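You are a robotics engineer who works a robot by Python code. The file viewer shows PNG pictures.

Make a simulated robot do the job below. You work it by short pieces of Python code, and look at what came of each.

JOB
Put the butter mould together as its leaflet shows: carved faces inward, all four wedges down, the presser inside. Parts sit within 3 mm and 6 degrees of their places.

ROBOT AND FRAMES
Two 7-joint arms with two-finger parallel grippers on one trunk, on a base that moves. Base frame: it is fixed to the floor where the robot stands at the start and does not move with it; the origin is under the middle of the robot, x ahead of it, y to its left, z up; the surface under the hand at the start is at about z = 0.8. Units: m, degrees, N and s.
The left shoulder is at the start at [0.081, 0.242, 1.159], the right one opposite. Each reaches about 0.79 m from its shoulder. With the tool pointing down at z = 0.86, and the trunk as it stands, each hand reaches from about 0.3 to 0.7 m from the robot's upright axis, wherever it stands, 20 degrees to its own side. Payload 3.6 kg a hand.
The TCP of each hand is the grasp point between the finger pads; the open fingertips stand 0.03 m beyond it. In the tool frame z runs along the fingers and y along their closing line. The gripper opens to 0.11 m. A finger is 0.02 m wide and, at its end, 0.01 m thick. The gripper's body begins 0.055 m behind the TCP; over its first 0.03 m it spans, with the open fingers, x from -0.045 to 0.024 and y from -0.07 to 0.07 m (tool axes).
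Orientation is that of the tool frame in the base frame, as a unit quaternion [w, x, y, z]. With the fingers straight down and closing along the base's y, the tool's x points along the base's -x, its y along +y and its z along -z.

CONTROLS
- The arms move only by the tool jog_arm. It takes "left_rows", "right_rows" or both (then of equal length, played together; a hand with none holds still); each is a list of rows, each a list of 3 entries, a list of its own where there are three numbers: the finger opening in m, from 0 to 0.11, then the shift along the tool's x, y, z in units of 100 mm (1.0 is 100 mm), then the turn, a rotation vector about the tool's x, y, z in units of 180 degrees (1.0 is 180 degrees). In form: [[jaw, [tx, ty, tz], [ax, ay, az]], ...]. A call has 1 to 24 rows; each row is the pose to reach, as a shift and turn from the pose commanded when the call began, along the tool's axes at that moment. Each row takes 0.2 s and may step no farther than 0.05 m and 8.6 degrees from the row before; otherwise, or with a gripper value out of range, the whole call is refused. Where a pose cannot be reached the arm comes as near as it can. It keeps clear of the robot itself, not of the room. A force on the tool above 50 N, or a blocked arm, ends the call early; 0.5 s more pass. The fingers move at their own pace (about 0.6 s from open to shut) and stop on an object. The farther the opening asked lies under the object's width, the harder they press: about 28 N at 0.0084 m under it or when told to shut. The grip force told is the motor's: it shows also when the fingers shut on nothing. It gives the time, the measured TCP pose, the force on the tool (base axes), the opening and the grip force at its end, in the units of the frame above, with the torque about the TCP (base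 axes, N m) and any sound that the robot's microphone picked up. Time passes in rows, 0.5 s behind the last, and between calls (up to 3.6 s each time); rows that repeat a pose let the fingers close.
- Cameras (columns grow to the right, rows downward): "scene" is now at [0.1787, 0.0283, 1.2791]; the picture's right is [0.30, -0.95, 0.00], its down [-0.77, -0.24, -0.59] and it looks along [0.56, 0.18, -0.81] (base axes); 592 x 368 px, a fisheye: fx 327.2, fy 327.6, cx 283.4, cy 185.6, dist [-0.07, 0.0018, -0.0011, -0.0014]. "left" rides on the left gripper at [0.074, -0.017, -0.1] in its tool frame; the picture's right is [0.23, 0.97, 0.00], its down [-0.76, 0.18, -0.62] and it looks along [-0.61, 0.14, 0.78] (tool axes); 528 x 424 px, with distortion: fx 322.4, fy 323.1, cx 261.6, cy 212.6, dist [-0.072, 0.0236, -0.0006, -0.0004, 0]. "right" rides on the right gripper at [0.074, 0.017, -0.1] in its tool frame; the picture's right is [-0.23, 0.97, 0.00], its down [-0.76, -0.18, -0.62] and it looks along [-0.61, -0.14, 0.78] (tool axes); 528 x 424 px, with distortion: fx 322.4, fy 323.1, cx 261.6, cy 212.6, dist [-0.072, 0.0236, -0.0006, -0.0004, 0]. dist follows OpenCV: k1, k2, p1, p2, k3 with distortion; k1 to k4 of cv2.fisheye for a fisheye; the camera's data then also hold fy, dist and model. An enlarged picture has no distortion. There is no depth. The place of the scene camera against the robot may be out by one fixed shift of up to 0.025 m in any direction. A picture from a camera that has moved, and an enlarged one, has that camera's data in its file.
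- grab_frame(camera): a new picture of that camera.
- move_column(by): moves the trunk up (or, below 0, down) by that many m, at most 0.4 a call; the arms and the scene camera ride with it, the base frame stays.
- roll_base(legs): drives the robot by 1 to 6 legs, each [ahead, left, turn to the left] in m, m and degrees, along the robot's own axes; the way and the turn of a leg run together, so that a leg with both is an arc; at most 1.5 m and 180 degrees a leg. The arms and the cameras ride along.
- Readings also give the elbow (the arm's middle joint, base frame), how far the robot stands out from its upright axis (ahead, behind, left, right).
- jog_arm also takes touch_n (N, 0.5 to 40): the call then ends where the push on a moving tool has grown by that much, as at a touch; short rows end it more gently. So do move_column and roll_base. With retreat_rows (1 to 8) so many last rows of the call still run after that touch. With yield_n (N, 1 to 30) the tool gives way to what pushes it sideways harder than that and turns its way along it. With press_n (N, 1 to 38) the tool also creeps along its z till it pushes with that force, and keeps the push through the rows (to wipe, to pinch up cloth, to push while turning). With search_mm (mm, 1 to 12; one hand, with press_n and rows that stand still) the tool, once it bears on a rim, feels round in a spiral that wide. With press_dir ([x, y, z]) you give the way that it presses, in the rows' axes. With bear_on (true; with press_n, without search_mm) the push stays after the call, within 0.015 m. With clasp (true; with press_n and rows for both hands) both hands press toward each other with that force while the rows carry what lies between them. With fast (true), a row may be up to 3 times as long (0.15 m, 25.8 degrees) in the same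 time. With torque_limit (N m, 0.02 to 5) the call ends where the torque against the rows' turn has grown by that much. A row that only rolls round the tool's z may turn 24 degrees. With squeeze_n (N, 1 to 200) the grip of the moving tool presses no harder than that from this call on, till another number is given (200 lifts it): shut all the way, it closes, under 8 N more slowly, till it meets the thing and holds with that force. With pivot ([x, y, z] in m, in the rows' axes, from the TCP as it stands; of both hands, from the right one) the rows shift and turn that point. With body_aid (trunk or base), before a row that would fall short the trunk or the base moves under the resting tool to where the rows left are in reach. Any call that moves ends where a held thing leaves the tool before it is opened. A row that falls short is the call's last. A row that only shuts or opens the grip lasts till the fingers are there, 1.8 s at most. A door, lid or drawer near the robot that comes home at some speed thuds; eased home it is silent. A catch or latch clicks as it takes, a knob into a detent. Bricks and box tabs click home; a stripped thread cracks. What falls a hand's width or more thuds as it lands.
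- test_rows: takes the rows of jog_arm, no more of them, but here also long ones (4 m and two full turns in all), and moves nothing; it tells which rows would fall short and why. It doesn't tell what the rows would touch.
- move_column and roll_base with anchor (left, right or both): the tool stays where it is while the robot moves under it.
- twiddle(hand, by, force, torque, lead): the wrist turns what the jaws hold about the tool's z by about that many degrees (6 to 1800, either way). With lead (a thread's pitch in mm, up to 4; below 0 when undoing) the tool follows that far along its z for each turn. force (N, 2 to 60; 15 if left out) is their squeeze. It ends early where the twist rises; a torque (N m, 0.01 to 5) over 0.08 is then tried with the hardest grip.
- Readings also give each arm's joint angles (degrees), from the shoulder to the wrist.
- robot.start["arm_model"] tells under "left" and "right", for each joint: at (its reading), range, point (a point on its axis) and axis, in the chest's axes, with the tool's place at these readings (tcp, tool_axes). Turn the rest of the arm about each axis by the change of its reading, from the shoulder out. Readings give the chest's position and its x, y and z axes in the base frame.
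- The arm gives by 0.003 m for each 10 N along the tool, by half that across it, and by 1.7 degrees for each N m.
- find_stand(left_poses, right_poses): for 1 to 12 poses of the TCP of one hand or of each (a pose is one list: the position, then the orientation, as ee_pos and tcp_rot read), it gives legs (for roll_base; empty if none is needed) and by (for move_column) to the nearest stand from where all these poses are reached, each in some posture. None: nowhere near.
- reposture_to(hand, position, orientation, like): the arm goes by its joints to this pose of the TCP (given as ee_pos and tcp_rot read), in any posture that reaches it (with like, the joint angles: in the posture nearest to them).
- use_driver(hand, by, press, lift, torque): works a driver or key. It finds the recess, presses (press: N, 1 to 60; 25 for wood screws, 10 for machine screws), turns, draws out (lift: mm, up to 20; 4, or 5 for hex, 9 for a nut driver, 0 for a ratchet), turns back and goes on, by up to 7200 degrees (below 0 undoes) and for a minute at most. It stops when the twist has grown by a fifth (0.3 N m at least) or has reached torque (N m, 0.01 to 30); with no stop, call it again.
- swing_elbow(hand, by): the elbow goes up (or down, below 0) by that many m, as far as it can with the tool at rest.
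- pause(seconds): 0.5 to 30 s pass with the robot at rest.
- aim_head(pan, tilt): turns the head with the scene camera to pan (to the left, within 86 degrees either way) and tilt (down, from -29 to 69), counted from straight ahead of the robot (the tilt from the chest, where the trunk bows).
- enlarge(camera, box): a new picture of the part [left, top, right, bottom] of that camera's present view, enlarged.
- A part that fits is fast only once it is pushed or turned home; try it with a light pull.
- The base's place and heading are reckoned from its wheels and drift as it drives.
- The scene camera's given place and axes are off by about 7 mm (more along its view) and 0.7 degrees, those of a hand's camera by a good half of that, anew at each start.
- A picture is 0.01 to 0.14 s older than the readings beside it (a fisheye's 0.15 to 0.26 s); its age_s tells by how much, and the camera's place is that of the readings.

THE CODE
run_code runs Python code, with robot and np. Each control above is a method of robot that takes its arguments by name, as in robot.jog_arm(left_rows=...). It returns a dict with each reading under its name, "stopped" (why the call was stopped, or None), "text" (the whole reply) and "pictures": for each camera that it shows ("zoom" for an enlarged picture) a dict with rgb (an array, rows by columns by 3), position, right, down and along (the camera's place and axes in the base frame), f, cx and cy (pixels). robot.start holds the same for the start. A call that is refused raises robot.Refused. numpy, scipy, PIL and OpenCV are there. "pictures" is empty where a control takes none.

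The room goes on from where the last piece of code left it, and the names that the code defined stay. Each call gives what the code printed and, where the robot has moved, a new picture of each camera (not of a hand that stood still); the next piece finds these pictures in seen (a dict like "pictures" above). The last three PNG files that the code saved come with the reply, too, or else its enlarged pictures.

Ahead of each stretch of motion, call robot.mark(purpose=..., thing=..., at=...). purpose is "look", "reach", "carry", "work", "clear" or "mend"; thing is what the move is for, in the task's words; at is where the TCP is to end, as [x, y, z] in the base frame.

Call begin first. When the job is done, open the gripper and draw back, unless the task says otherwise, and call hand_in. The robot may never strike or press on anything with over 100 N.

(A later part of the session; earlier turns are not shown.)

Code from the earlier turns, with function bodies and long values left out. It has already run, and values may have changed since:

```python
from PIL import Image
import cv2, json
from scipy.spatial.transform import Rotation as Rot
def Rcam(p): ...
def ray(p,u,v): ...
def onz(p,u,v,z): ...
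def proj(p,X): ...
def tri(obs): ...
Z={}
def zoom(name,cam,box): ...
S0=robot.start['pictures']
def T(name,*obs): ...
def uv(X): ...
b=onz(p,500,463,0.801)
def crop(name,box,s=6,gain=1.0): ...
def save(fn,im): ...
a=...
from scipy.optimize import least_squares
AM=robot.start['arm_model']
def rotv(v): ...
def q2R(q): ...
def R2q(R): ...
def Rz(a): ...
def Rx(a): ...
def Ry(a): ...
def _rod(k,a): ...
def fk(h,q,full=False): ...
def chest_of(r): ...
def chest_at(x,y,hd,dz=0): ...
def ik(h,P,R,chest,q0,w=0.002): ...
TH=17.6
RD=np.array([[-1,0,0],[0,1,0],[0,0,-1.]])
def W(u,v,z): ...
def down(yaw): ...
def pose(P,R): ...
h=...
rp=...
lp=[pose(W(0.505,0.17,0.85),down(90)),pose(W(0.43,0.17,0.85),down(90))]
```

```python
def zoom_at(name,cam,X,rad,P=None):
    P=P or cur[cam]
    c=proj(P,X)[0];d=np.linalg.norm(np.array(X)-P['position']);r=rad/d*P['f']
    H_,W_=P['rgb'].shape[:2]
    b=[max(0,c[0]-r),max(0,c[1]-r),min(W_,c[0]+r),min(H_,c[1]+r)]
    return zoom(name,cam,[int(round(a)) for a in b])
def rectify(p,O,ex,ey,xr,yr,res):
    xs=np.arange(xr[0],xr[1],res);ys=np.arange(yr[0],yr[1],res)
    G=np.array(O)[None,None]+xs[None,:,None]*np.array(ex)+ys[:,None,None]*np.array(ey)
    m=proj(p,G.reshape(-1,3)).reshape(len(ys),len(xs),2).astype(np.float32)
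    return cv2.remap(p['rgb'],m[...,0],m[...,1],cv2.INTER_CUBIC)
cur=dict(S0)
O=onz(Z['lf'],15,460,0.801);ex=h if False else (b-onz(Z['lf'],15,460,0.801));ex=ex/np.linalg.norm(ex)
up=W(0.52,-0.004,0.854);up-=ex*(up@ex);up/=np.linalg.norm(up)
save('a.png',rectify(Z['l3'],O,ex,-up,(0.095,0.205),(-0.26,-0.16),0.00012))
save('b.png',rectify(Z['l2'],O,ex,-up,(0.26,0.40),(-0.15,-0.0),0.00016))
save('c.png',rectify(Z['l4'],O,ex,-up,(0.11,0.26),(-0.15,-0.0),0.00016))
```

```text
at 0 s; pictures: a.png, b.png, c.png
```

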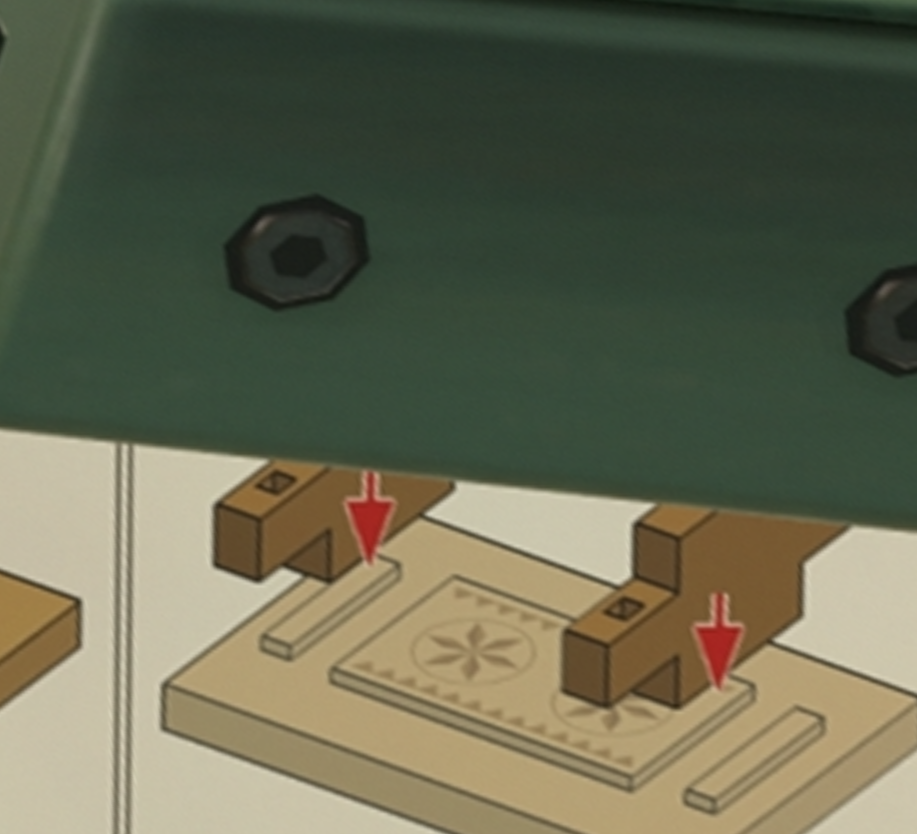

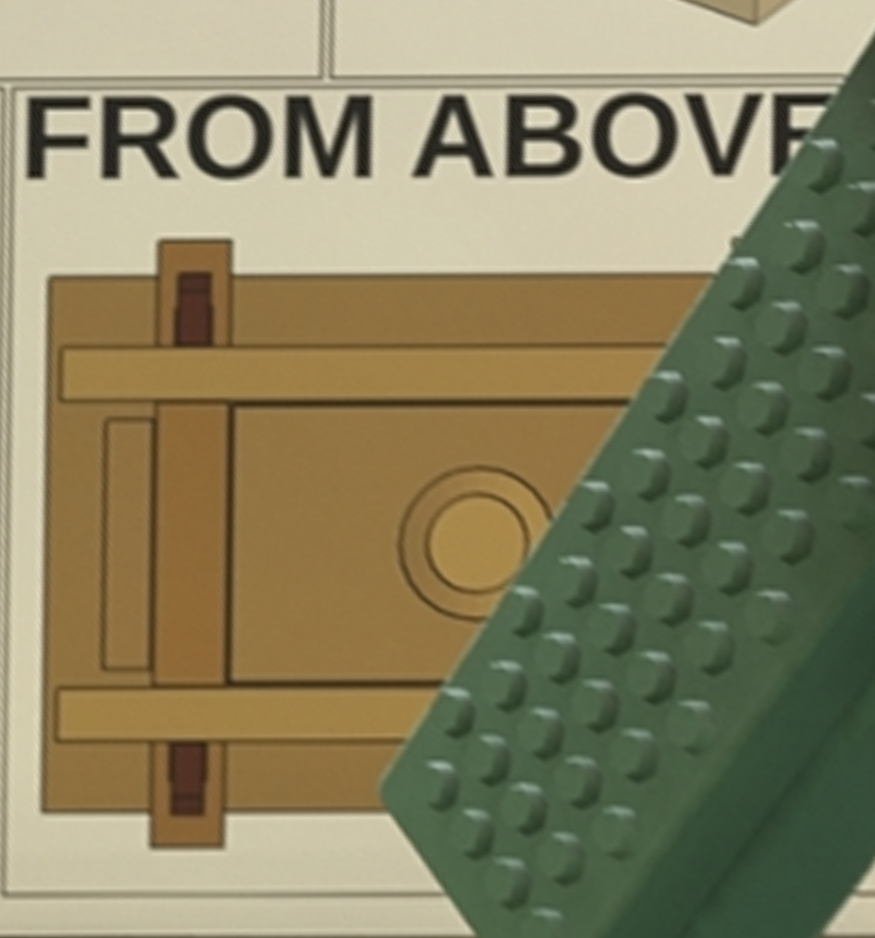

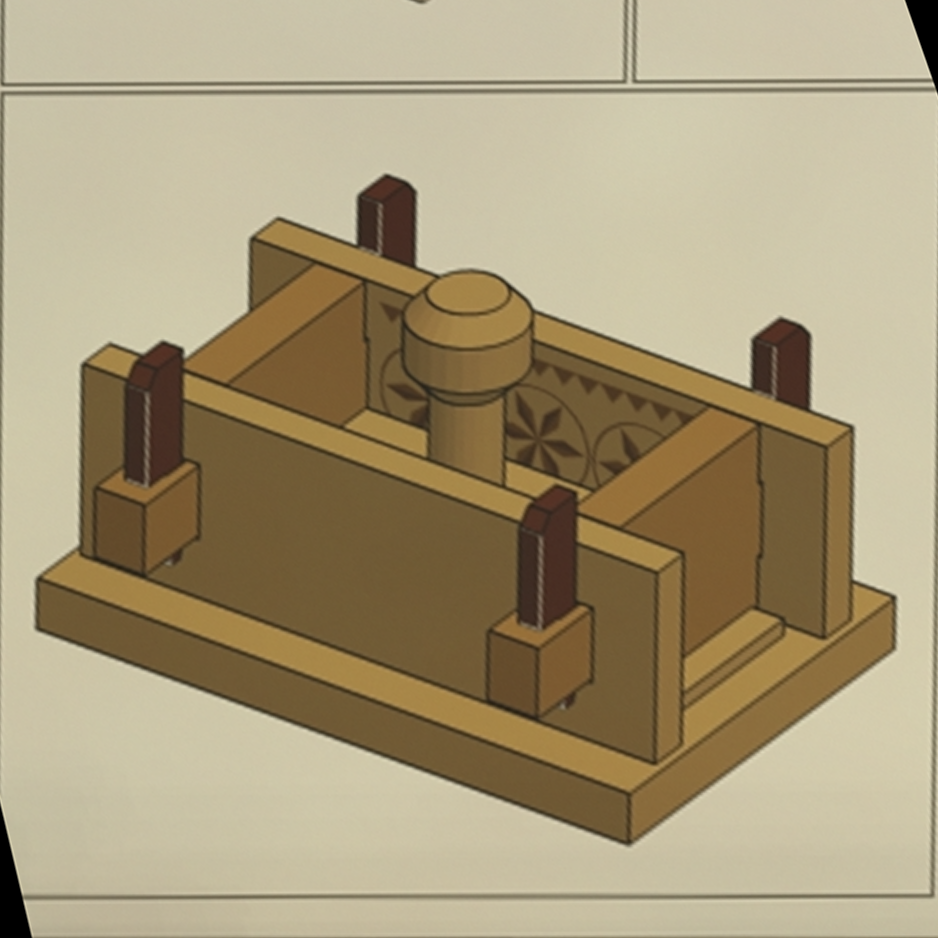

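```python
from scipy.spatial.transform import Slerp
def interp(P0,R0,P1,R1,ds=0.045,da=8.0):
    ang=np.degrees(np.linalg.norm(Rot.from_matrix(R1@R0.T).as_rotvec()))
    n=max(1,int(np.ceil(max(np.linalg.norm(P1-P0)/ds,ang/da))))
    rv=Rot.from_matrix(R1@R0.T).as_rotvec()
    return [(P0+(P1-P0)*k/n,rotv(rv*k/n)@R0) for k in range(1,n+1)]
def simpath(h,chest,q,wps,verbose=True):
    c,Rc=chest;p,r=fk(h,q);P=c+Rc@p;R=Rc@r;q=np.array(q,float);rg=np.array(AM[h]['range']);mid=rg.mean(1)
    for name,P1,R1 in wps:
        worst=0;jump=0
        for Pk,Rk in interp(P,R,P1,R1):
            q2,ep,er=ik(h,Pk,Rk,chest,q+0.04*(mid-q));worst=max(worst,ep,er);jump=max(jump,np.abs(q2-q).max());q=q2
        P,R=P1,R1
        pts=fk(h,q,True)[2]
        if verbose: print(f'{name:12s} err {worst:5.1f} jump {jump:4.0f} q',np.round(q).astype(int),'margin',int(np.min(np.minimum(q-rg[:,0],rg[:,1]-q))),'elbow',np.round(uv(c+Rc@pts[3]),2))
    return q
def tool(yaw,pitch): # pitch>0: the hand leans toward its camera side
    return down(yaw)@Ry(-pitch)
print(uv(tool(0,35)[:,2]),uv(tool(0,35)[:,0]),uv(tool(90,-55)[:,2]),uv(tool(90,-55)[:,0]))
st=W(0,0.07,0);ch=chest_at(st[0],st[1],TH+15)
for sgn in (90,-90):
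    print('--',sgn)
    wps=[('e1',W(0.385,-0.073,0.845),tool(0,35)),('up',W(0.385,-0.073,0.92),tool(0,35)),('placeR',W(0.527,-0.383+0.025*np.sign(sgn),0.88),tool(sgn,-55)),('placeL',W(0.527,-0.26+0.025*np.sign(sgn),0.88),tool(sgn,-55))]
    simpath('right',ch,robot.start['right_joint angles'],wps)
```

```text
[ 0.5736  0.     -0.8192] [-0.8192  0.     -0.5736] [-0.     -0.8192 -0.5736] [-0.     -0.5736  0.8192]
-- 90
e1           err  31.3 jump   38 q [ 116   29 -145  142 -162   89  -66] margin 2 elbow [ 0.44 -0.21  1.21]
up           err  52.2 jump   26 q [ 110   43 -124  142 -162  107  -92] margin 2 elbow [ 0.43 -0.27  1.18]
placeR       err 113.6 jump   41 q [ 102   54 -145  106 -162  101 -170] margin 2 elbow [ 0.4  -0.32  1.14]
placeL       err 107.7 jump    7 q [ 112   35 -145  119 -145  108 -170] margin 2 elbow [ 0.44 -0.24  1.19]
-- -90
e1           err  31.3 jump   38 q [ 116   29 -145  142 -162   89  -66] margin 2 elbow [ 0.44 -0.21  1.21]
up           err  52.2 jump   26 q [ 110   43 -124  142 -162  107  -92] margin 2 elbow [ 0.43 -0.27  1.18]
placeR       err  47.5 jump   45 q [  47   70  -44   30  -96  132 -170] margin 2 elbow [ 0.31 -0.39  1.07]
placeL       err   0.0 jump   21 q [  24   80  -35   73  -63   90 -133] margin 39 elbow [ 0.26 -0.43  1.1 ]
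at 0 s; pictures: none, as the robot has not moved
```

```python
state=dict(robot.start)
def cur_pose(h): return np.array(state[h+'_ee_pos']),q2R(state[h+'_tcp_rot'])
def mkrows(P0,R0,poses,jaws):
    rows=[]
    for (P,R),j in zip(poses,jaws):
        rows.append([float(j),[float(a) for a in R0.T@(P-P0)*10],[float(a) for a in Rot.from_matrix(R0.T@R).as_rotvec()/np.pi]])
    return rows
def test(h,wps,jaw=0.08):
    P0,R0=cur_pose(h)
    r=robot.test_rows(**{h+'_rows':mkrows(P0,R0,wps,[jaw]*len(wps))});print(r['text']);return r
for sgn in (90,-90):
    print('--',sgn)
    wps=[('e1',W(0.385,-0.073,0.845),tool(0,35)),('up',W(0.385,-0.073,0.92),tool(0,35)),('placeR',W(0.527,-0.383+0.025*np.sign(sgn),0.88),tool(sgn,-55)),('placeL',W(0.527,-0.26+0.025*np.sign(sgn),0.88),tool(sgn,-55))]
    simpath('right',chest_of(robot.start),robot.start['right_joint angles'],wps)
    test('right',[w[1:] for w in wps])
test('right',[(W(0.604,-0.322,0.885),down(0))])
test('right',[(W(0.68,-0.322,0.885),down(0))])
test('right',[(W(0.58,0.18,0.885),down(0))])
```

```text
-- 90
e1           err   0.0 jump   10 q [ 107   -5 -127  117 -162   82  -79] margin 2 elbow [ 0.31 -0.3   1.18]
up           err   0.0 jump    6 q [ 118   -3 -120  123 -150   81  -82] margin 13 elbow [ 0.3  -0.31  1.24]
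placeR       err  70.9 jump   14 q [ 118    5 -145  104 -144   80 -170] margin 2 elbow [ 0.29 -0.36  1.23]
placeL       err  75.2 jump    6 q [ 125  -14 -145  104 -127   75 -170] margin 2 elbow [ 0.3  -0.25  1.26]
right hand would fall short: row 3, 4 (row 3: joint 7 at its end (1 is at the shoulder); short by 0.17 m and 65.0 degrees; another posture of the arm reaches the last pose; with body_aid the robot looks for a place from which the rows are in reach)
-- -90
e1           err   0.0 jump   10 q [ 107   -5 -127  117 -162   82  -79] margin 2 elbow [ 0.31 -0.3   1.18]
up           err   0.0 jump    6 q [ 118   -3 -120  123 -150   81  -82] margin 13 elbow [ 0.3  -0.31  1.24]
placeR       err  15.0 jump   28 q [  85   18  -99   11  -70  118 -158] margin 9 elbow [ 0.26 -0.41  1.08]
placeL       err   4.8 jump   18 q [  83   22  -91   42  -67   93 -129] margin 40 elbow [ 0.25 -0.43  1.07]
right hand would fall short: row 3, 4 (row 3: the arm is stretched; short by 0.029 m and 10.0 degrees; another posture of the arm reaches the last pose; with body_aid the robot looks for a place from which the rows are in reach)
right hand would fall short: row 1 (row 1: joint 7 at its end (1 is at the shoulder); short by 0.098 m and 5.0 degrees; the last pose is in reach with the trunk moved by -0.15 m; with body_aid the robot looks for a place from which the rows are in reach)
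right hand would fall short: row 1 (row 1: joint 7 at its end (1 is at the shoulder); short by 0.174 m and 8.0 degrees; the last pose is in reach with the trunk moved by -0.25 m; with body_aid the robot looks for a place from which the rows are in reach)
right hand would fall short: row 1 (row 1: joint 2 at its end (1 is at the shoulder); short by 0.196 m and 6.0 degrees; no clear posture reaches the last pose from here; it does with the base 0.0 m ahead and 0.2 to the left and the trunk moved by -0.15; with body_aid the robot looks for a place from which the rows are in reach)
at 0 s; pictures: scene
```

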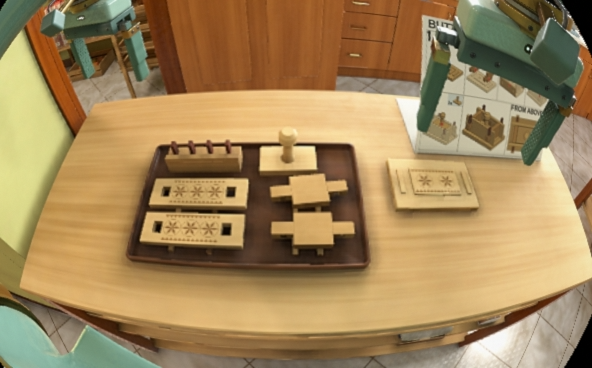

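```python
for n,(c,u,v,z) in {'tbl NL':('scene',20,288,0.8),'tbl FL':('scene',93,102,0.8),'tbl NR':('scene',591,280,0.8),'wall base L1':('left',490,165,0.0),'wall base L2':('left',527,203,0.0),'skirt':('left',478,195,0.0),'skirt2':('left',527,250,0.0),'wall s':('scene',70,120,0.0),'wall s2':('scene',40,60,0.0)}.items():
    print(n,uv(onz(S0[c],u,v,z)))
zoom('u1','scene',[0,200,220,368]);zoom('u2','scene',[380,230,592,368]);zoom('u3','scene',[0,0,200,200])
```

```text
tbl NL [0.2721 0.5106 0.8   ]
tbl FL [0.826  0.5144 0.8   ]
tbl NR [ 0.2474 -0.7739  0.8   ]
wall base L1 [1.2342 1.1745 0.    ]
wall base L2 [1.4625 1.4387 0.    ]
skirt [1.3952 1.1747 0.    ]
skirt2 [1.7952 1.5849 0.    ]
wall s [1.7258 1.5632 0.    ]
wall s2 [2.9996 2.912  0.    ]
at 0 s; pictures: 038_zoom.png, 039_zoom.png, 040_zoom.png
```

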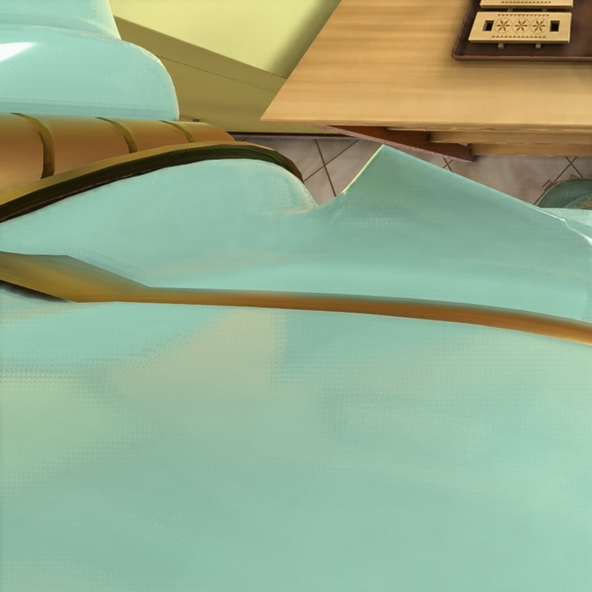

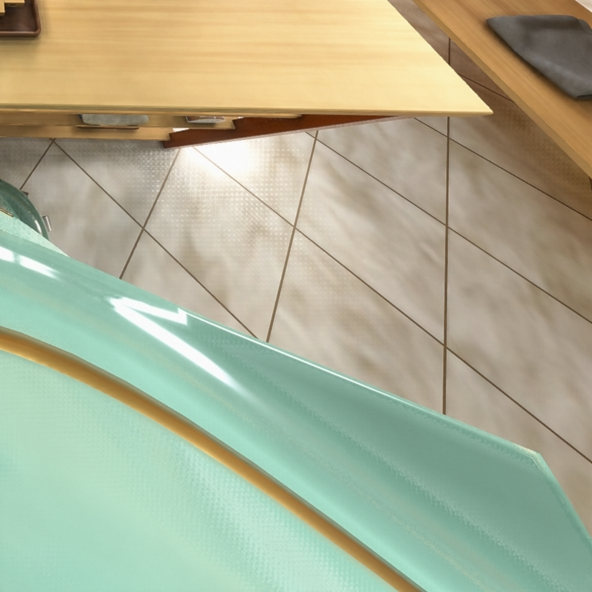

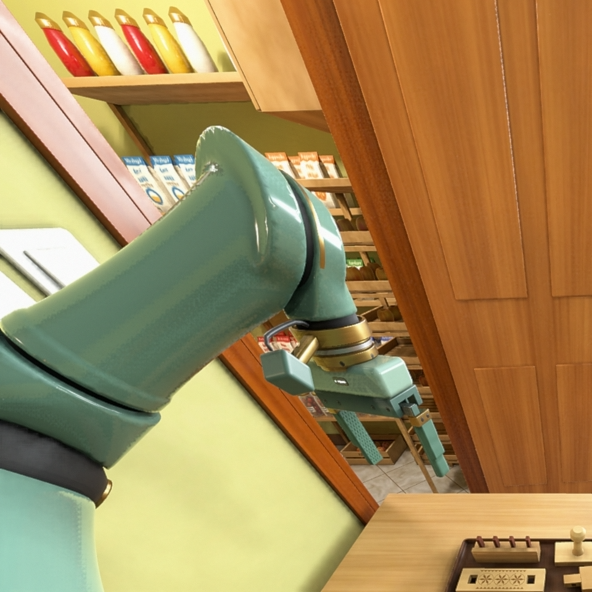

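```python
print('panel foot R',uv(onz(Z['u2'],165,147,0)),'panel foot L',uv(onz(Z['u1'],475,161,0)))
for z in (0.05,0.15,0.25):
    print(z,[np.round(uv(onz(Z[n],u,v,z))[:2],3) for n,u,v in [('u2',0,178),('u2',25,195),('u2',48,228),('u1',590,178),('u1',560,182),('u1',535,205)]])
zoom('u4','scene',[150,300,450,368])
```

```text
panel foot R [ 0.2628 -0.7835  0.    ] panel foot L [0.2838 0.4745 0.    ]
0.05 [array([ 0.172, -0.167]), array([ 0.128, -0.245]), array([ 0.048, -0.305]), array([0.227, 0.025]), array([0.215, 0.132]), array([0.15 , 0.212])]
0.15 [array([ 0.173, -0.156]), array([ 0.132, -0.227]), array([ 0.059, -0.283]), array([0.223, 0.021]), array([0.212, 0.119]), array([0.152, 0.193])]
0.25 [array([ 0.173, -0.145]), array([ 0.136, -0.209]), array([ 0.07, -0.26]), array([0.219, 0.017]), array([0.21 , 0.106]), array([0.155, 0.174])]
at 0 s; pictures: 041_zoom.png
```

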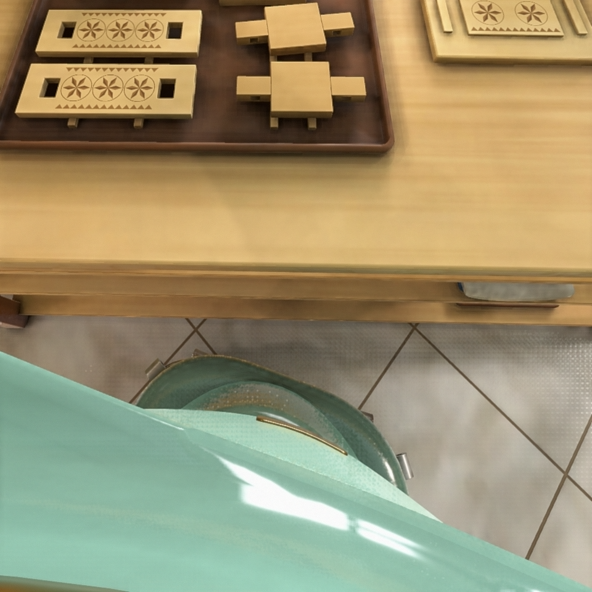

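```python
src=r'''
import numpy as np, cv2
from scipy.spatial.transform import Rotation as Rot
from scipy.optimize import least_squares
from scipy.ndimage import map_coordinates, gaussian_filter
from scipy.sparse import lil_matrix
PV={};PR={};OBJ={};VIEWS={};PTS=[];SHOT={}
def par(n,v,s):
    PV[n]=float(v);PR[n]=(float(v),float(s))
def _rv(v):
    a=np.sqrt(v[0]**2+v[1]**2+v[2]**2)
    if a<1e-12: return np.eye(3)
    k=np.array(v)/a;K=np.array([[0,-k[2],k[1]],[k[2],0,-k[0]],[-k[1],k[0],0]]);return np.eye(3)+np.sin(a)*K+(1-np.cos(a))*K@K
D2R=np.pi/180
def six(n,st,sr):
    for k in 'xyz': par(n+'.t'+k,0,st);par(n+'.r'+k,0,sr)
def get6(g,n): return np.array([g(n+'.tx'),g(n+'.ty'),g(n+'.tz')]),_rv(np.array([g(n+'.rx'),g(n+'.ry'),g(n+'.rz')])*D2R)
# all lengths in mm
def box(lo,hi,skip=()):
    E=[]
    for ax in range(3):
        a,b=[i for i in range(3) if i!=ax]
        for sa in (0,1):
            for sb in (0,1):
                f1='xyz'[a]+'-+'[sa];f2='xyz'[b]+'-+'[sb]
                if f1 in skip or f2 in skip or f1+f2 in skip or f2+f1 in skip: continue
                p=[0,0,0];p[a]=(lo,hi)[sa][a];p[b]=(lo,hi)[sb][b];q=list(p);p[ax]=lo[ax];q[ax]=hi[ax]
                n1=[0,0,0];n2=[0,0,0];n1[a]=2*sa-1;n2[b]=2*sb-1
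                E.append(p+q+n1+n2)
    return E
def loop(pts,n):
    return [list(pts[i])+list(pts[(i+1)%len(pts)])+list(n)+list(n) for i in range(len(pts))]
def g_base(g):
    W,L,H=g('bW')/2,g('bL')/2,g('bH');w,l,h=g('pW')/2,g('pL')/2,g('pH');a,b,c=g('rIn'),g('rOut'),g('rL')/2
    B=[([-W,-L,-H],[W,L,0]),([-w,-l,0],[w,l,h]),([-c,a,0],[c,b,h]),([-c,-b,0],[c,-a,h])]
    E=box(*B[0],skip=('z-',))+sum([box(*x,skip=('z-',)) for x in B[1:]],[])
    return E,B
def g_end(g):  # x along tenons, y thickness, z up, origin at the middle
    l,t,h,e,k=g('eL')/2,g('eT')/2,g('eH')/2,g('eTip'),g('tH')/2
    B=[([-l,-t,-h],[l,t,h]),([l,-t,-k],[e,t,k]),([-e,-t,-k],[-l,t,k])]
    E=box(*B[0],skip=('x-y-','x-y+','x+y-','x+y+'))+box(*B[1],skip=('x-',))+box(*B[2],skip=('x+',))
    for sx in (-1,1):
        for sy in (-1,1):
            for sz in (-1,1): E.append([sx*l,sy*t,sz*k,sx*l,sy*t,sz*h,sx,0,0,0,sy,0])
    a,b,w=g('hIn'),g('hOut'),g('hW')/2
    for sx in (-1,1):
        for sz in (-1,1): E+=loop([(sx*a,-w,sz*k),(sx*b,-w,sz*k),(sx*b,w,sz*k),(sx*a,w,sz*k)],(0,0,sz))
    return E,B
def g_side(g):  # x thickness (carved face +x), y length, z up
    l,t,h=g('sL')/2,g('sT')/2,g('sH')/2
    B=[([-t,-l,-h],[t,l,h])];E=box(*B[0])
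    for sx,s in ((1,''),(-1,'b')):
        c,w,k=g('mC'),g('mW'+s)/2,g('mH'+s)/2
        for sy in (-1,1): E+=loop([(sx*t,sy*c-w,-k),(sx*t,sy*c+w,-k),(sx*t,sy*c+w,k),(sx*t,sy*c-w,k)],(sx,0,0))
    return E,B
def g_press(g):
    w,l,h=g('qW')/2,g('qL')/2,g('qH')
    B=[([-w,-l,0],[w,l,h]),([-12,-12,h],[12,12,h+45]),([-18,-18,h+40],[18,18,h+72])]
    return box(*B[0],skip=('z-',)),B
def g_wedge(g):  # origin: top of the straight back; x toward the chamfer
    w,t,h,c,d=g('wW'),g('wT')/2,g('wH'),g('wC'),g('wD');E=[];s=0.7071
    for sy in (-1,1):
        y=sy*t
        E+=[[0,y,-h,0,y,0,-1,0,0,0,sy,0],[0,y,0,w-c,y,0,0,0,1,0,sy,0],[w-c,y,0,w,y,-d,s,0,s,0,sy,0],[w,y,-d,w,y,-h,1,0,0,0,sy,0]]
    E+=[[0,-t,0,0,t,0,-1,0,0,0,0,1],[w,-t,-d,w,t,-d,1,0,0,s,0,s],[w-c,-t,0,w-c,t,0,0,0,1,s,0,s]]
    return E,[([0,-t,-h],[w-c,t,0]),([0,-t,-h],[w,t,-d])]
def g_rack(g):
    w,l,h,a,b=g('kW'),g('kL')/2,g('kH'),g('kLipW'),g('kLipH')
    B=[([0,-l,-h],[w,l,0]),([0,-l,0],[a,l,b])]
    return box(*B[0],skip=('z-','x-z+'))+box(*B[1],skip=('z-',)),B
GEO=dict(base=g_base,end=g_end,side=g_side,press=g_press,wedge=g_wedge,rack=g_rack)
def obj(name,kind,P,R,st=(8,8,8),sr=(0.05,0.05,3),zpar=None,hand=None):
    OBJ[name]=dict(kind=kind,P=np.array(P,float),R=np.array(R,float),zpar=zpar,hand=hand)
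    for i,k in enumerate('xyz'): par(name+'.t'+k,0,st[i]);par(name+'.r'+k,0,sr[i])
def shotfix(g,shot):
    s=SHOT[shot];t,R=get6(g,shot);return s['piv'],t,R
def opose(g,name,shot=None):
    o=OBJ[name];t,R=get6(g,name);P=o['P']+t;R=R@o['R']
    if o['zpar']: P=P+np.array([0,0,o['zpar'](g)])
    if o['hand'] and shot:
        s=SHOT[shot];Pt,Rt=s['tcp'][o['hand']]
        if s['cam']==o['hand']:
            c,t,Rs=shotfix(g,shot);Pt=c+Rs@(Pt-c)+t;Rt=Rs@Rt
        P,R=Pt+Rt@P,Rt@R
        if s['stand']:
            t,Rs=get6(g,s['stand']);P=Rs@P+t;R=Rs@R
    return P,R
def campose(g,shot):
    s=SHOT[shot];t,R=get6(g,s['mount']);P=s['P']+s['R']@t;R=s['R']@R
    c,t,Rs=shotfix(g,shot);P=c+Rs@(P-c)+t;R=Rs@R
    if s['stand']:
        t,Rs=get6(g,s['stand']);P=Rs@P+t;R=Rs@R
    return P,R,g('f.'+s['cam'])
def vproj(v,cam,X):
    P,R,k=cam;c=(X-P)@R;return np.stack([v['cx']+v['f']*k*c[:,0]/c[:,2],v['cy']+v['f']*k*c[:,1]/c[:,2]],1),c[:,2]
G=PV.__getitem__
def edgepts(g,oname,shot,cam,ei,tt):
    E=np.array(GEO[OBJ[oname]['kind']](g)[0],float)[ei];P,R=opose(g,oname,shot);C=R.T@(cam[0]-P)
    X=E[:,:3]+(E[:,3:6]-E[:,:3])*tt[:,None];n1=E[:,6:9];n2=E[:,9:12];d=E[:,3:6]-E[:,:3];d/=np.linalg.norm(d,axis=1)[:,None]
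    r=g('bev.'+OBJ[oname]['kind']);V=C-X;f1=(V*n1).sum(1)>0;f2=(V*n2).sum(1)>0;cs=(n1*n2).sum(1);flat=cs>0.99
    m=(n1+n2);ax=X-r*m/(1+cs)[:,None];m=m/np.linalg.norm(m,axis=1)[:,None]
    s=np.cross(d,V);s/=np.linalg.norm(s,axis=1)[:,None];s*=np.sign((s*m).sum(1))[:,None]
    Y=np.where((f1^f2)[:,None],ax+r*s,ax+r*m);Y=np.where(flat[:,None],X,Y)
    return Y@R.T+P,d@R.T,f1|f2,(f1^f2),X@R.T+P+0.3*m@R.T
def occluded(g,names,shot,C,X):
    occ=np.zeros(len(X),bool)
    for n in names:
        P,R=opose(g,n,shot);c=R.T@(C-P);x=(X-P)@R;d=c-x;d[np.abs(d)<1e-9]=1e-9
        for lo,hi in GEO[OBJ[n]['kind']](g)[1]:
            t1=(np.array(lo)-x)/d;t2=(np.array(hi)-x)/d
            a=np.minimum(t1,t2).max(1);b=np.maximum(t1,t2).min(1);occ|=(a<b)&(b>1e-4)&(a<1)
    return occ
def samples(vn,oname,step=7):
    v=VIEWS[vn];shot=v['shot'];cam=campose(G,shot);E=np.array(GEO[OBJ[oname]['kind']](G)[0],float)
    ln=np.linalg.norm(E[:,3:6]-E[:,:3],axis=1);P,R=opose(G,oname,shot);sc=v['f']/np.linalg.norm(P-cam[0])
    ei=[];tt=[]
    for i,l in enumerate(ln):
        if l<1.5: continue
        n=int(np.clip(l*sc/step,2,30));mg=min(0.3,1.3/l);ei+=[i]*n;tt+=list(np.linspace(mg,1-mg,n))
    ei=np.array(ei);tt=np.array(tt);Y,d,vis,sil,Xo=edgepts(G,oname,shot,cam,ei,tt)
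    px,z=vproj(v,cam,Y);p2,_=vproj(v,cam,Y+d*0.5);t=p2-px;t/=np.linalg.norm(t,axis=1)[:,None]+1e-12;nr=np.stack([-t[:,1],t[:,0]],1)
    H,W=v['rgb'].shape[:2]
    ok=vis&(z>10)&(px[:,0]>3)&(px[:,0]<W-4)&(px[:,1]>3)&(px[:,1]<H-4)&~occluded(G,SHOT[shot]['objs'],shot,cam[0],Xo)
    return ei[ok],tt[ok],px[ok],nr[ok],sil[ok],z[ok]
def measure(vn,wmm,thr=2.5):
    v=VIEWS[vn]
    if 'sm' not in v:
        im=v['rgb'].astype(np.float32);v['sm']=[gaussian_filter(im[...,c],0.8) for c in range(3)]
        s=v['sm'];gm=(s[1]>s[0]*1.02+1)|(im.sum(2)<6)
        v['green']=cv2.dilate(cv2.morphologyEx(gm.astype(np.uint8),cv2.MORPH_OPEN,np.ones((3,3),np.uint8)),np.ones((9,9),np.uint8))
    v['meas']={}
    S={o:samples(vn,o) for o in SHOT[v['shot']]['objs']}
    for o in v['objs'] or SHOT[v['shot']]['objs']:
        ei,tt,px,nr,sil,z=S[o]
        if len(ei)==0: continue
        w=max(2.0,wmm*v['f']/np.median(z));ss=np.arange(-w-1,w+1.01,0.5);tg=np.stack([nr[:,1],-nr[:,0]],1)
        prof=0
        for k in (-2,0,2):
            Q=px[:,None]+ss[None,:,None]*nr[:,None]+k*tg[:,None]
            prof=prof+np.stack([map_coordinates(c,[Q[...,1],Q[...,0]],order=1,mode='nearest') for c in v['sm']],2)/3
        gr=np.linalg.norm(prof[:,2:]-prof[:,:-2],axis=2);s2=ss[1:-1]
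        sc=gr*np.exp(-0.5*(s2/(0.9*w))**2);j=np.clip(sc.argmax(1),1,len(s2)-2);I=np.arange(len(j))
        a,b,c=gr[I,j-1],gr[I,j],gr[I,j+1];den=a-2*b+c;off=np.where(den<-1e-6,0.5*(a-c)/np.minimum(den,-1e-6),0);off=np.clip(off,-1,1)
        s=s2[j]+0.5*off;q=px+s[:,None]*nr;H,W=v['green'].shape
        gi=v['green'][np.clip(q[:,1].round().astype(int),0,H-1),np.clip(q[:,0].round().astype(int),0,W-1)]|v['green'][px[:,1].round().astype(int),px[:,0].round().astype(int)]
        ok=(b>thr)&(np.abs(s)<w-0.3)&(gi==0)
        for m in v.get('mask',[]): ok&=~((px[:,0]>m[0])&(px[:,0]<m[2])&(px[:,1]>m[1])&(px[:,1]<m[3]))
        if ok.sum()==0: continue
        cnt=np.bincount(ei[ok],minlength=ei.max()+1)[ei[ok]]
        sig=np.hypot(0.5,np.where(sil[ok],0.10,0.22)*v['f']/z[ok])*np.sqrt(np.maximum(cnt/4,1))*np.where(b[ok]<7,2.0,1.0)
        v['meas'][o]=(ei[ok],tt[ok],q[ok],nr[ok],sig,z[ok],np.sqrt(np.maximum(cnt/4,1)))
def blocks(views,usepts):
    B=[]
    for vn in views:
        v=VIEWS[vn]
        for o,m in v.get('meas',{}).items():
            def f(g,v=v,o=o,m=m):
                cam=campose(g,v['shot']);Y=edgepts(g,o,v['shot'],cam,m[0],m[1])[0];px,_=vproj(v,cam,Y)
                return ((px-m[2])*m[3]).sum(1)/m[4]
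            B.append((vn,o,f,m[6]))
    if usepts:
        for vn,o,fn,u,w,sg in PTS:
            if vn not in views: continue
            def f(g,v=VIEWS[vn],o=o,fn=fn,u=u,w=w,sg=sg):
                cam=campose(g,v['shot']);P,R=opose(g,o,v['shot']);px,_=vproj(v,cam,(P+R@np.array(fn(g),float))[None]);return (px[0]-[u,w])/sg
            B.append((vn,o,f,np.ones(2)*0.5))
    return B
COV={}
def solve(views,free=None,usepts=True,iters=4):
    B=blocks(views,usepts);deps=[]
    for b in B:
        used=set()
        def g(n): used.add(n);return PV[n]
        b[2](g);deps.append([n for n in used if PR[n][1]>0 and (free is None or free(n))])
    names=sorted(set(sum(deps,[])));ix={n:i for i,n in enumerate(names)};N=len(names)
    for it in range(iters):
        A=np.diag([1/PR[n][1]**2 for n in names]);rhs=np.array([(PR[n][0]-PV[n])/PR[n][1]**2 for n in names])
        for b,dp in zip(B,deps):
            if not dp: continue
            r=b[2](G);J=np.empty((len(r),len(dp)))
            for k,n in enumerate(dp):
                e=1e-5 if n.startswith('f.') else 1e-3;old=PV[n];PV[n]=old+e;J[:,k]=(b[2](G)-r)/e;PV[n]=old
            rr=r*b[3];sc=max(1.5,1.5*np.median(np.abs(rr)));w=1/(1+(rr/sc)**2)
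            I=[ix[n] for n in dp];A[np.ix_(I,I)]+=J.T@(J*w[:,None]);rhs[I]-=J.T@(w*r)
        dx=np.linalg.solve(A,rhs)
        for n in names: PV[n]+=dx[ix[n]]
    C=np.linalg.inv(A)
    for n in names: COV[n]=np.sqrt(C[ix[n],ix[n]])
    return B
def report(views):
    for vn in views:
        v=VIEWS[vn];out=[]
        for _,o,f,_ in blocks([vn],False):
            m=v['meas'][o];r=f(G)*m[4]*m[5]/v['f'];out.append(f'{o}:{len(r)}/{np.median(np.abs(r)):.2f}')
        print(vn,' '.join(out))
def fit(views,ws=(2,1.2,0.8),free=None,usepts=False,remeasure=None):
    for w in ws:
        for vn in (remeasure or views): measure(vn,w)
        solve(views,free,usepts,iters=3)
def overlay(vn,s=1.5,crop=None):
    v=VIEWS[vn];im=cv2.resize(v['rgb'],None,fx=s,fy=s,interpolation=cv2.INTER_CUBIC)
    for o in SHOT[v['shot']]['objs']:
        for p in samples(vn,o,4)[2]: cv2.circle(im,(int(round(((p[0]+.5)*s-.5)*8)),int(round(((p[1]+.5)*s-.5)*8))),8,(0,60,255),-1,cv2.LINE_AA,3)
    if crop: im=im[int(crop[1]*s):int(crop[3]*s),int(crop[0]*s):int(crop[2]*s)]
    return np.ascontiguousarray(im)
def show(*ns): print(' '.join(f'{n}={PV[n]:.2f}({COV.get(n,-1):.2f})' for n in ns))
def show6(n): show(*[n+'.'+a+k for a in 'tr' for k in 'xyz'])
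'''
open('fitlib.py','w').write(src);exec(src)
RT=Rz(-TH)   # the fit works in table axes (u,v,z), mm
def tcp_mm(r,h): return RT@np.array(r[h+'_ee_pos'])*1000,RT@q2R(r[h+'_tcp_rot'])
def shot(name,cam,pic,r,objs,mount=None,stand=None,st=0.25,sr=0.05):
    R=RT@Rcam(pic);U,_,Vt=np.linalg.svd(R);R=U@Vt;P=RT@np.array(pic['position'])*1000
    tc={h:tcp_mm(r,h) for h in ('left','right')}
    SHOT[name]=dict(cam=cam,P=P,R=R,tcp=tc,piv=tc[cam][0] if cam in tc else P,mount=mount or 'm.'+cam,stand=stand,objs=list(objs))
    six(name,st,sr)
def view(name,shotname,pic,objs=None):
    VIEWS[name]=dict(shot=shotname,rgb=pic['rgb'],f=pic['f'],cx=pic['cx'],cy=pic['cy'],objs=objs)
six('m.left',3,0.35);six('m.right',3,0.35);six('m.scene',14,0.6);six('st0',0,0)
for c in ('left','right','scene'): par('f.'+c,1,0.001)
for n,v,s in [('bW',115,4),('bL',186,4),('bH',14,2),('pW',60,3),('pL',105,3),('pH',4,1.5),('rIn',70,3),('rOut',80,3),('rL',53,3),
 ('eL',61,3),('eT',16,2),('eH',60,3),('eTip',65,3),('tH',21,3),('hIn',41.5,2),('hOut',51,2),('hW',8,2),
 ('sL',180,4),('sT',12,2),('sH',60,3),('mC',61.5,3),('mW',18,3),('mH',23,3),('mWb',18,3),('mHb',23,3),
 ('qW',59.5,3),('qL',105,3),('qH',14,3),('wW',16,2),('wT',7,1),('wH',30,0),('wC',4,1.5),('wD',4,1.5),
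 ('kW',40,6),('kL',120,8),('kH',30,6),('kLipW',12,4),('kLipH',8,4),('zT',800,6),('zRail',12,5),('zTray',4,1.5)]: par(n,v,s)
for k in GEO: par('bev.'+k,0.7,0.4)
RE=np.array([[0,0,-1],[1,0,0],[0,-1,0.]]).astype(float)  # lying end: x->+v, y->down, z(up side)->-u
RS=np.array([[0,0,-1],[0,1,0],[1,0,0.]])  # lying side: carved face up
print(np.linalg.det(RE),np.linalg.det(RS))
obj('base','base',[527,-322,0],Rz(-1.3),st=(15,15,0),sr=(0,0,3),zpar=lambda g:g('zT')+g('bH'))
obj('e1','end',[426,-73,0],RE,st=(15,15,0),sr=(0,0,3),zpar=lambda g:g('zT')+g('zRail')+g('eT')/2)
obj('e2','end',[502,-72,0],Rz(6)@RE,st=(15,15,0),sr=(0,0,3),zpar=lambda g:g('zT')+g('zRail')+g('eT')/2)
obj('s1','side',[430,132,0],RS,st=(15,15,0),sr=(0,0,3),zpar=lambda g:g('zT')+g('zRail')+g('sT')/2)
obj('s2','side',[505,132,0],RS,st=(15,15,0),sr=(0,0,3),zpar=lambda g:g('zT')+g('zRail')+g('sT')/2)
obj('pr','press',[587,-33,0],np.eye(3),st=(15,15,0),sr=(0,0,3),zpar=lambda g:g('zT')+g('zTray'))
ALL=['base','e1','e2','s1','s2','pr']
for c in ('scene','left','right'): shot(c[0].upper()+'0',c,S0[c],robot.start,ALL,stand='st0')
zoom('sp','scene',[250,120,325,185]);zoom('lp','left',[0,0,130,125])
for n,s in [('sb','S0'),('se','S0'),('ss','S0'),('sp','S0'),('rb','R0'),('a','R0'),('b','L0'),('c','L0')]: view(n,s,Z[n])
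def pt(vn,o,fn,u,v,sg=2.0): PTS.append((vn,o,fn,u,v,sg))
def bc(sx,sy): return lambda g:(sx*g('bW')/2,sy*g('bL')/2,0)
def pc(sx,sy): return lambda g:(sx*g('pW')/2,sy*g('pL')/2,g('pH'))
def ec(sv,su): return lambda g:(sv*g('eL')/2,-g('eT')/2,-su*g('eH')/2)
def sc(su,sv): return lambda g:(g('sT')/2,sv*g('sL')/2,-su*g('sH')/2)
def qc(su,sv): return lambda g:(su*g('qW')/2,sv*g('qL')/2,g('qH'))
for f,a,b in [(bc(1,1),(22,177),(497,250)),(bc(1,-1),(441,182),(163,391)),(bc(-1,-1),(541,403),(25,223)),(bc(-1,1),(68,395),(394,42)),(pc(1,1),(127,217),(396,245)),(pc(-1,1),(160,334),(336,145)),(pc(-1,-1),(422,336),(131,240))]:
    pt('sb','base',f,*a);pt('rb','base',f,*b)
for o,f,a,b in [('e1',ec(-1,1),(400,276),(177,177)),('e1',ec(-1,-1),(415,459),(141,72)),('e1',ec(1,1),(184,274),(288,119)),('e1',ec(1,-1),(185,459),(265,4)),('e2',ec(-1,-1),(390,207),(186,212)),('e2',ec(1,-1),(181,226),(294,146)),('e2',ec(1,1),(162,71),(325,233))]:
    pt('se',o,f,*a);pt('a',o,f,*b)
pt('se','e2',ec(-1,1),358,55)
for o,f,a in [('s2',sc(1,1),(135,124)),('s2',sc(1,-1),(563,125)),('s2',sc(-1,1),(98,240)),('s2',sc(-1,-1),(554,243)),('s1',sc(1,1),(86,275)),('s1',sc(1,-1),(548,278)),('s1',sc(-1,1),(41,412)),('s1',sc(-1,-1),(537,416))]: pt('ss',o,f,*a)
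pt('b','s2',sc(1,1),492,125);pt('b','s2',sc(1,-1),66,152);pt('c','s2',sc(1,-1),295,154);pt('a','s2',sc(1,-1),461,163);pt('a','s2',sc(-1,-1),455,60)
pt('b','s2',lambda g:(g('sT')/2,0,0),260,56);pt('ss','s2',lambda g:(g('sT')/2,0,0),335,180)
pt('c','pr',qc(-1,-1),27,238);pt('c','pr',qc(-1,1),274,213);pt('a','pr',qc(-1,1),422,212);pt('a','pr',qc(1,1),432,294)
pt('c','e2',lambda g:(g('eTip'),-g('eT')/2,g('tH')/2),122,35);pt('c','e2',lambda g:(g('eTip'),-g('eT')/2,-g('tH')/2),159,102)
pt('a','e2',lambda g:(g('eTip'),-g('eT')/2,g('tH')/2),372,137);pt('a','e2',lambda g:(g('eTip'),-g('eT')/2,-g('tH')/2),381,169)
V0=list(VIEWS)
solve(V0,iters=8)
for n in ['m.left','m.right','m.scene']: show6(n)
show('zT','zRail','bW','bL','eL','eH','sL','sH')
save('a.png',np.hstack([overlay('sb',1.2),overlay('se',1.2)]));save('b.png',np.hstack([overlay('ss',1.2),overlay('sp',1.2)[:710] if Z['sp']['rgb'].shape[0]==592 else overlay('ss',1.2)]));save('c.png',np.hstack([overlay('a',1.3),overlay('c',1.3)]))
```

```text
1.0 1.0
m.left.tx=-3.03(2.58) m.left.ty=0.12(2.49) m.left.tz=2.94(2.42) m.left.rx=-0.13(0.31) m.left.ry=-0.08(0.30) m.left.rz=-0.09(0.27)
m.right.tx=0.88(2.57) m.right.ty=-1.40(2.47) m.right.tz=-1.97(2.39) m.right.rx=0.01(0.26) m.right.ry=0.20(0.25) m.right.rz=-0.33(0.24)
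m.scene.tx=-1.48(3.52) m.scene.ty=-5.10(4.03) m.scene.tz=-15.14(2.84) m.scene.rx=-0.07(0.35) m.scene.ry=-0.60(0.28) m.scene.rz=0.81(0.22)
zT=803.42(3.60) zRail=11.61(2.50) bW=116.25(1.15) bL=186.24(1.66) eL=62.57(0.59) eH=58.77(0.62) sL=183.24(1.48) sH=58.84(0.67)
at 0 s; pictures: a.png, b.png, c.png
```

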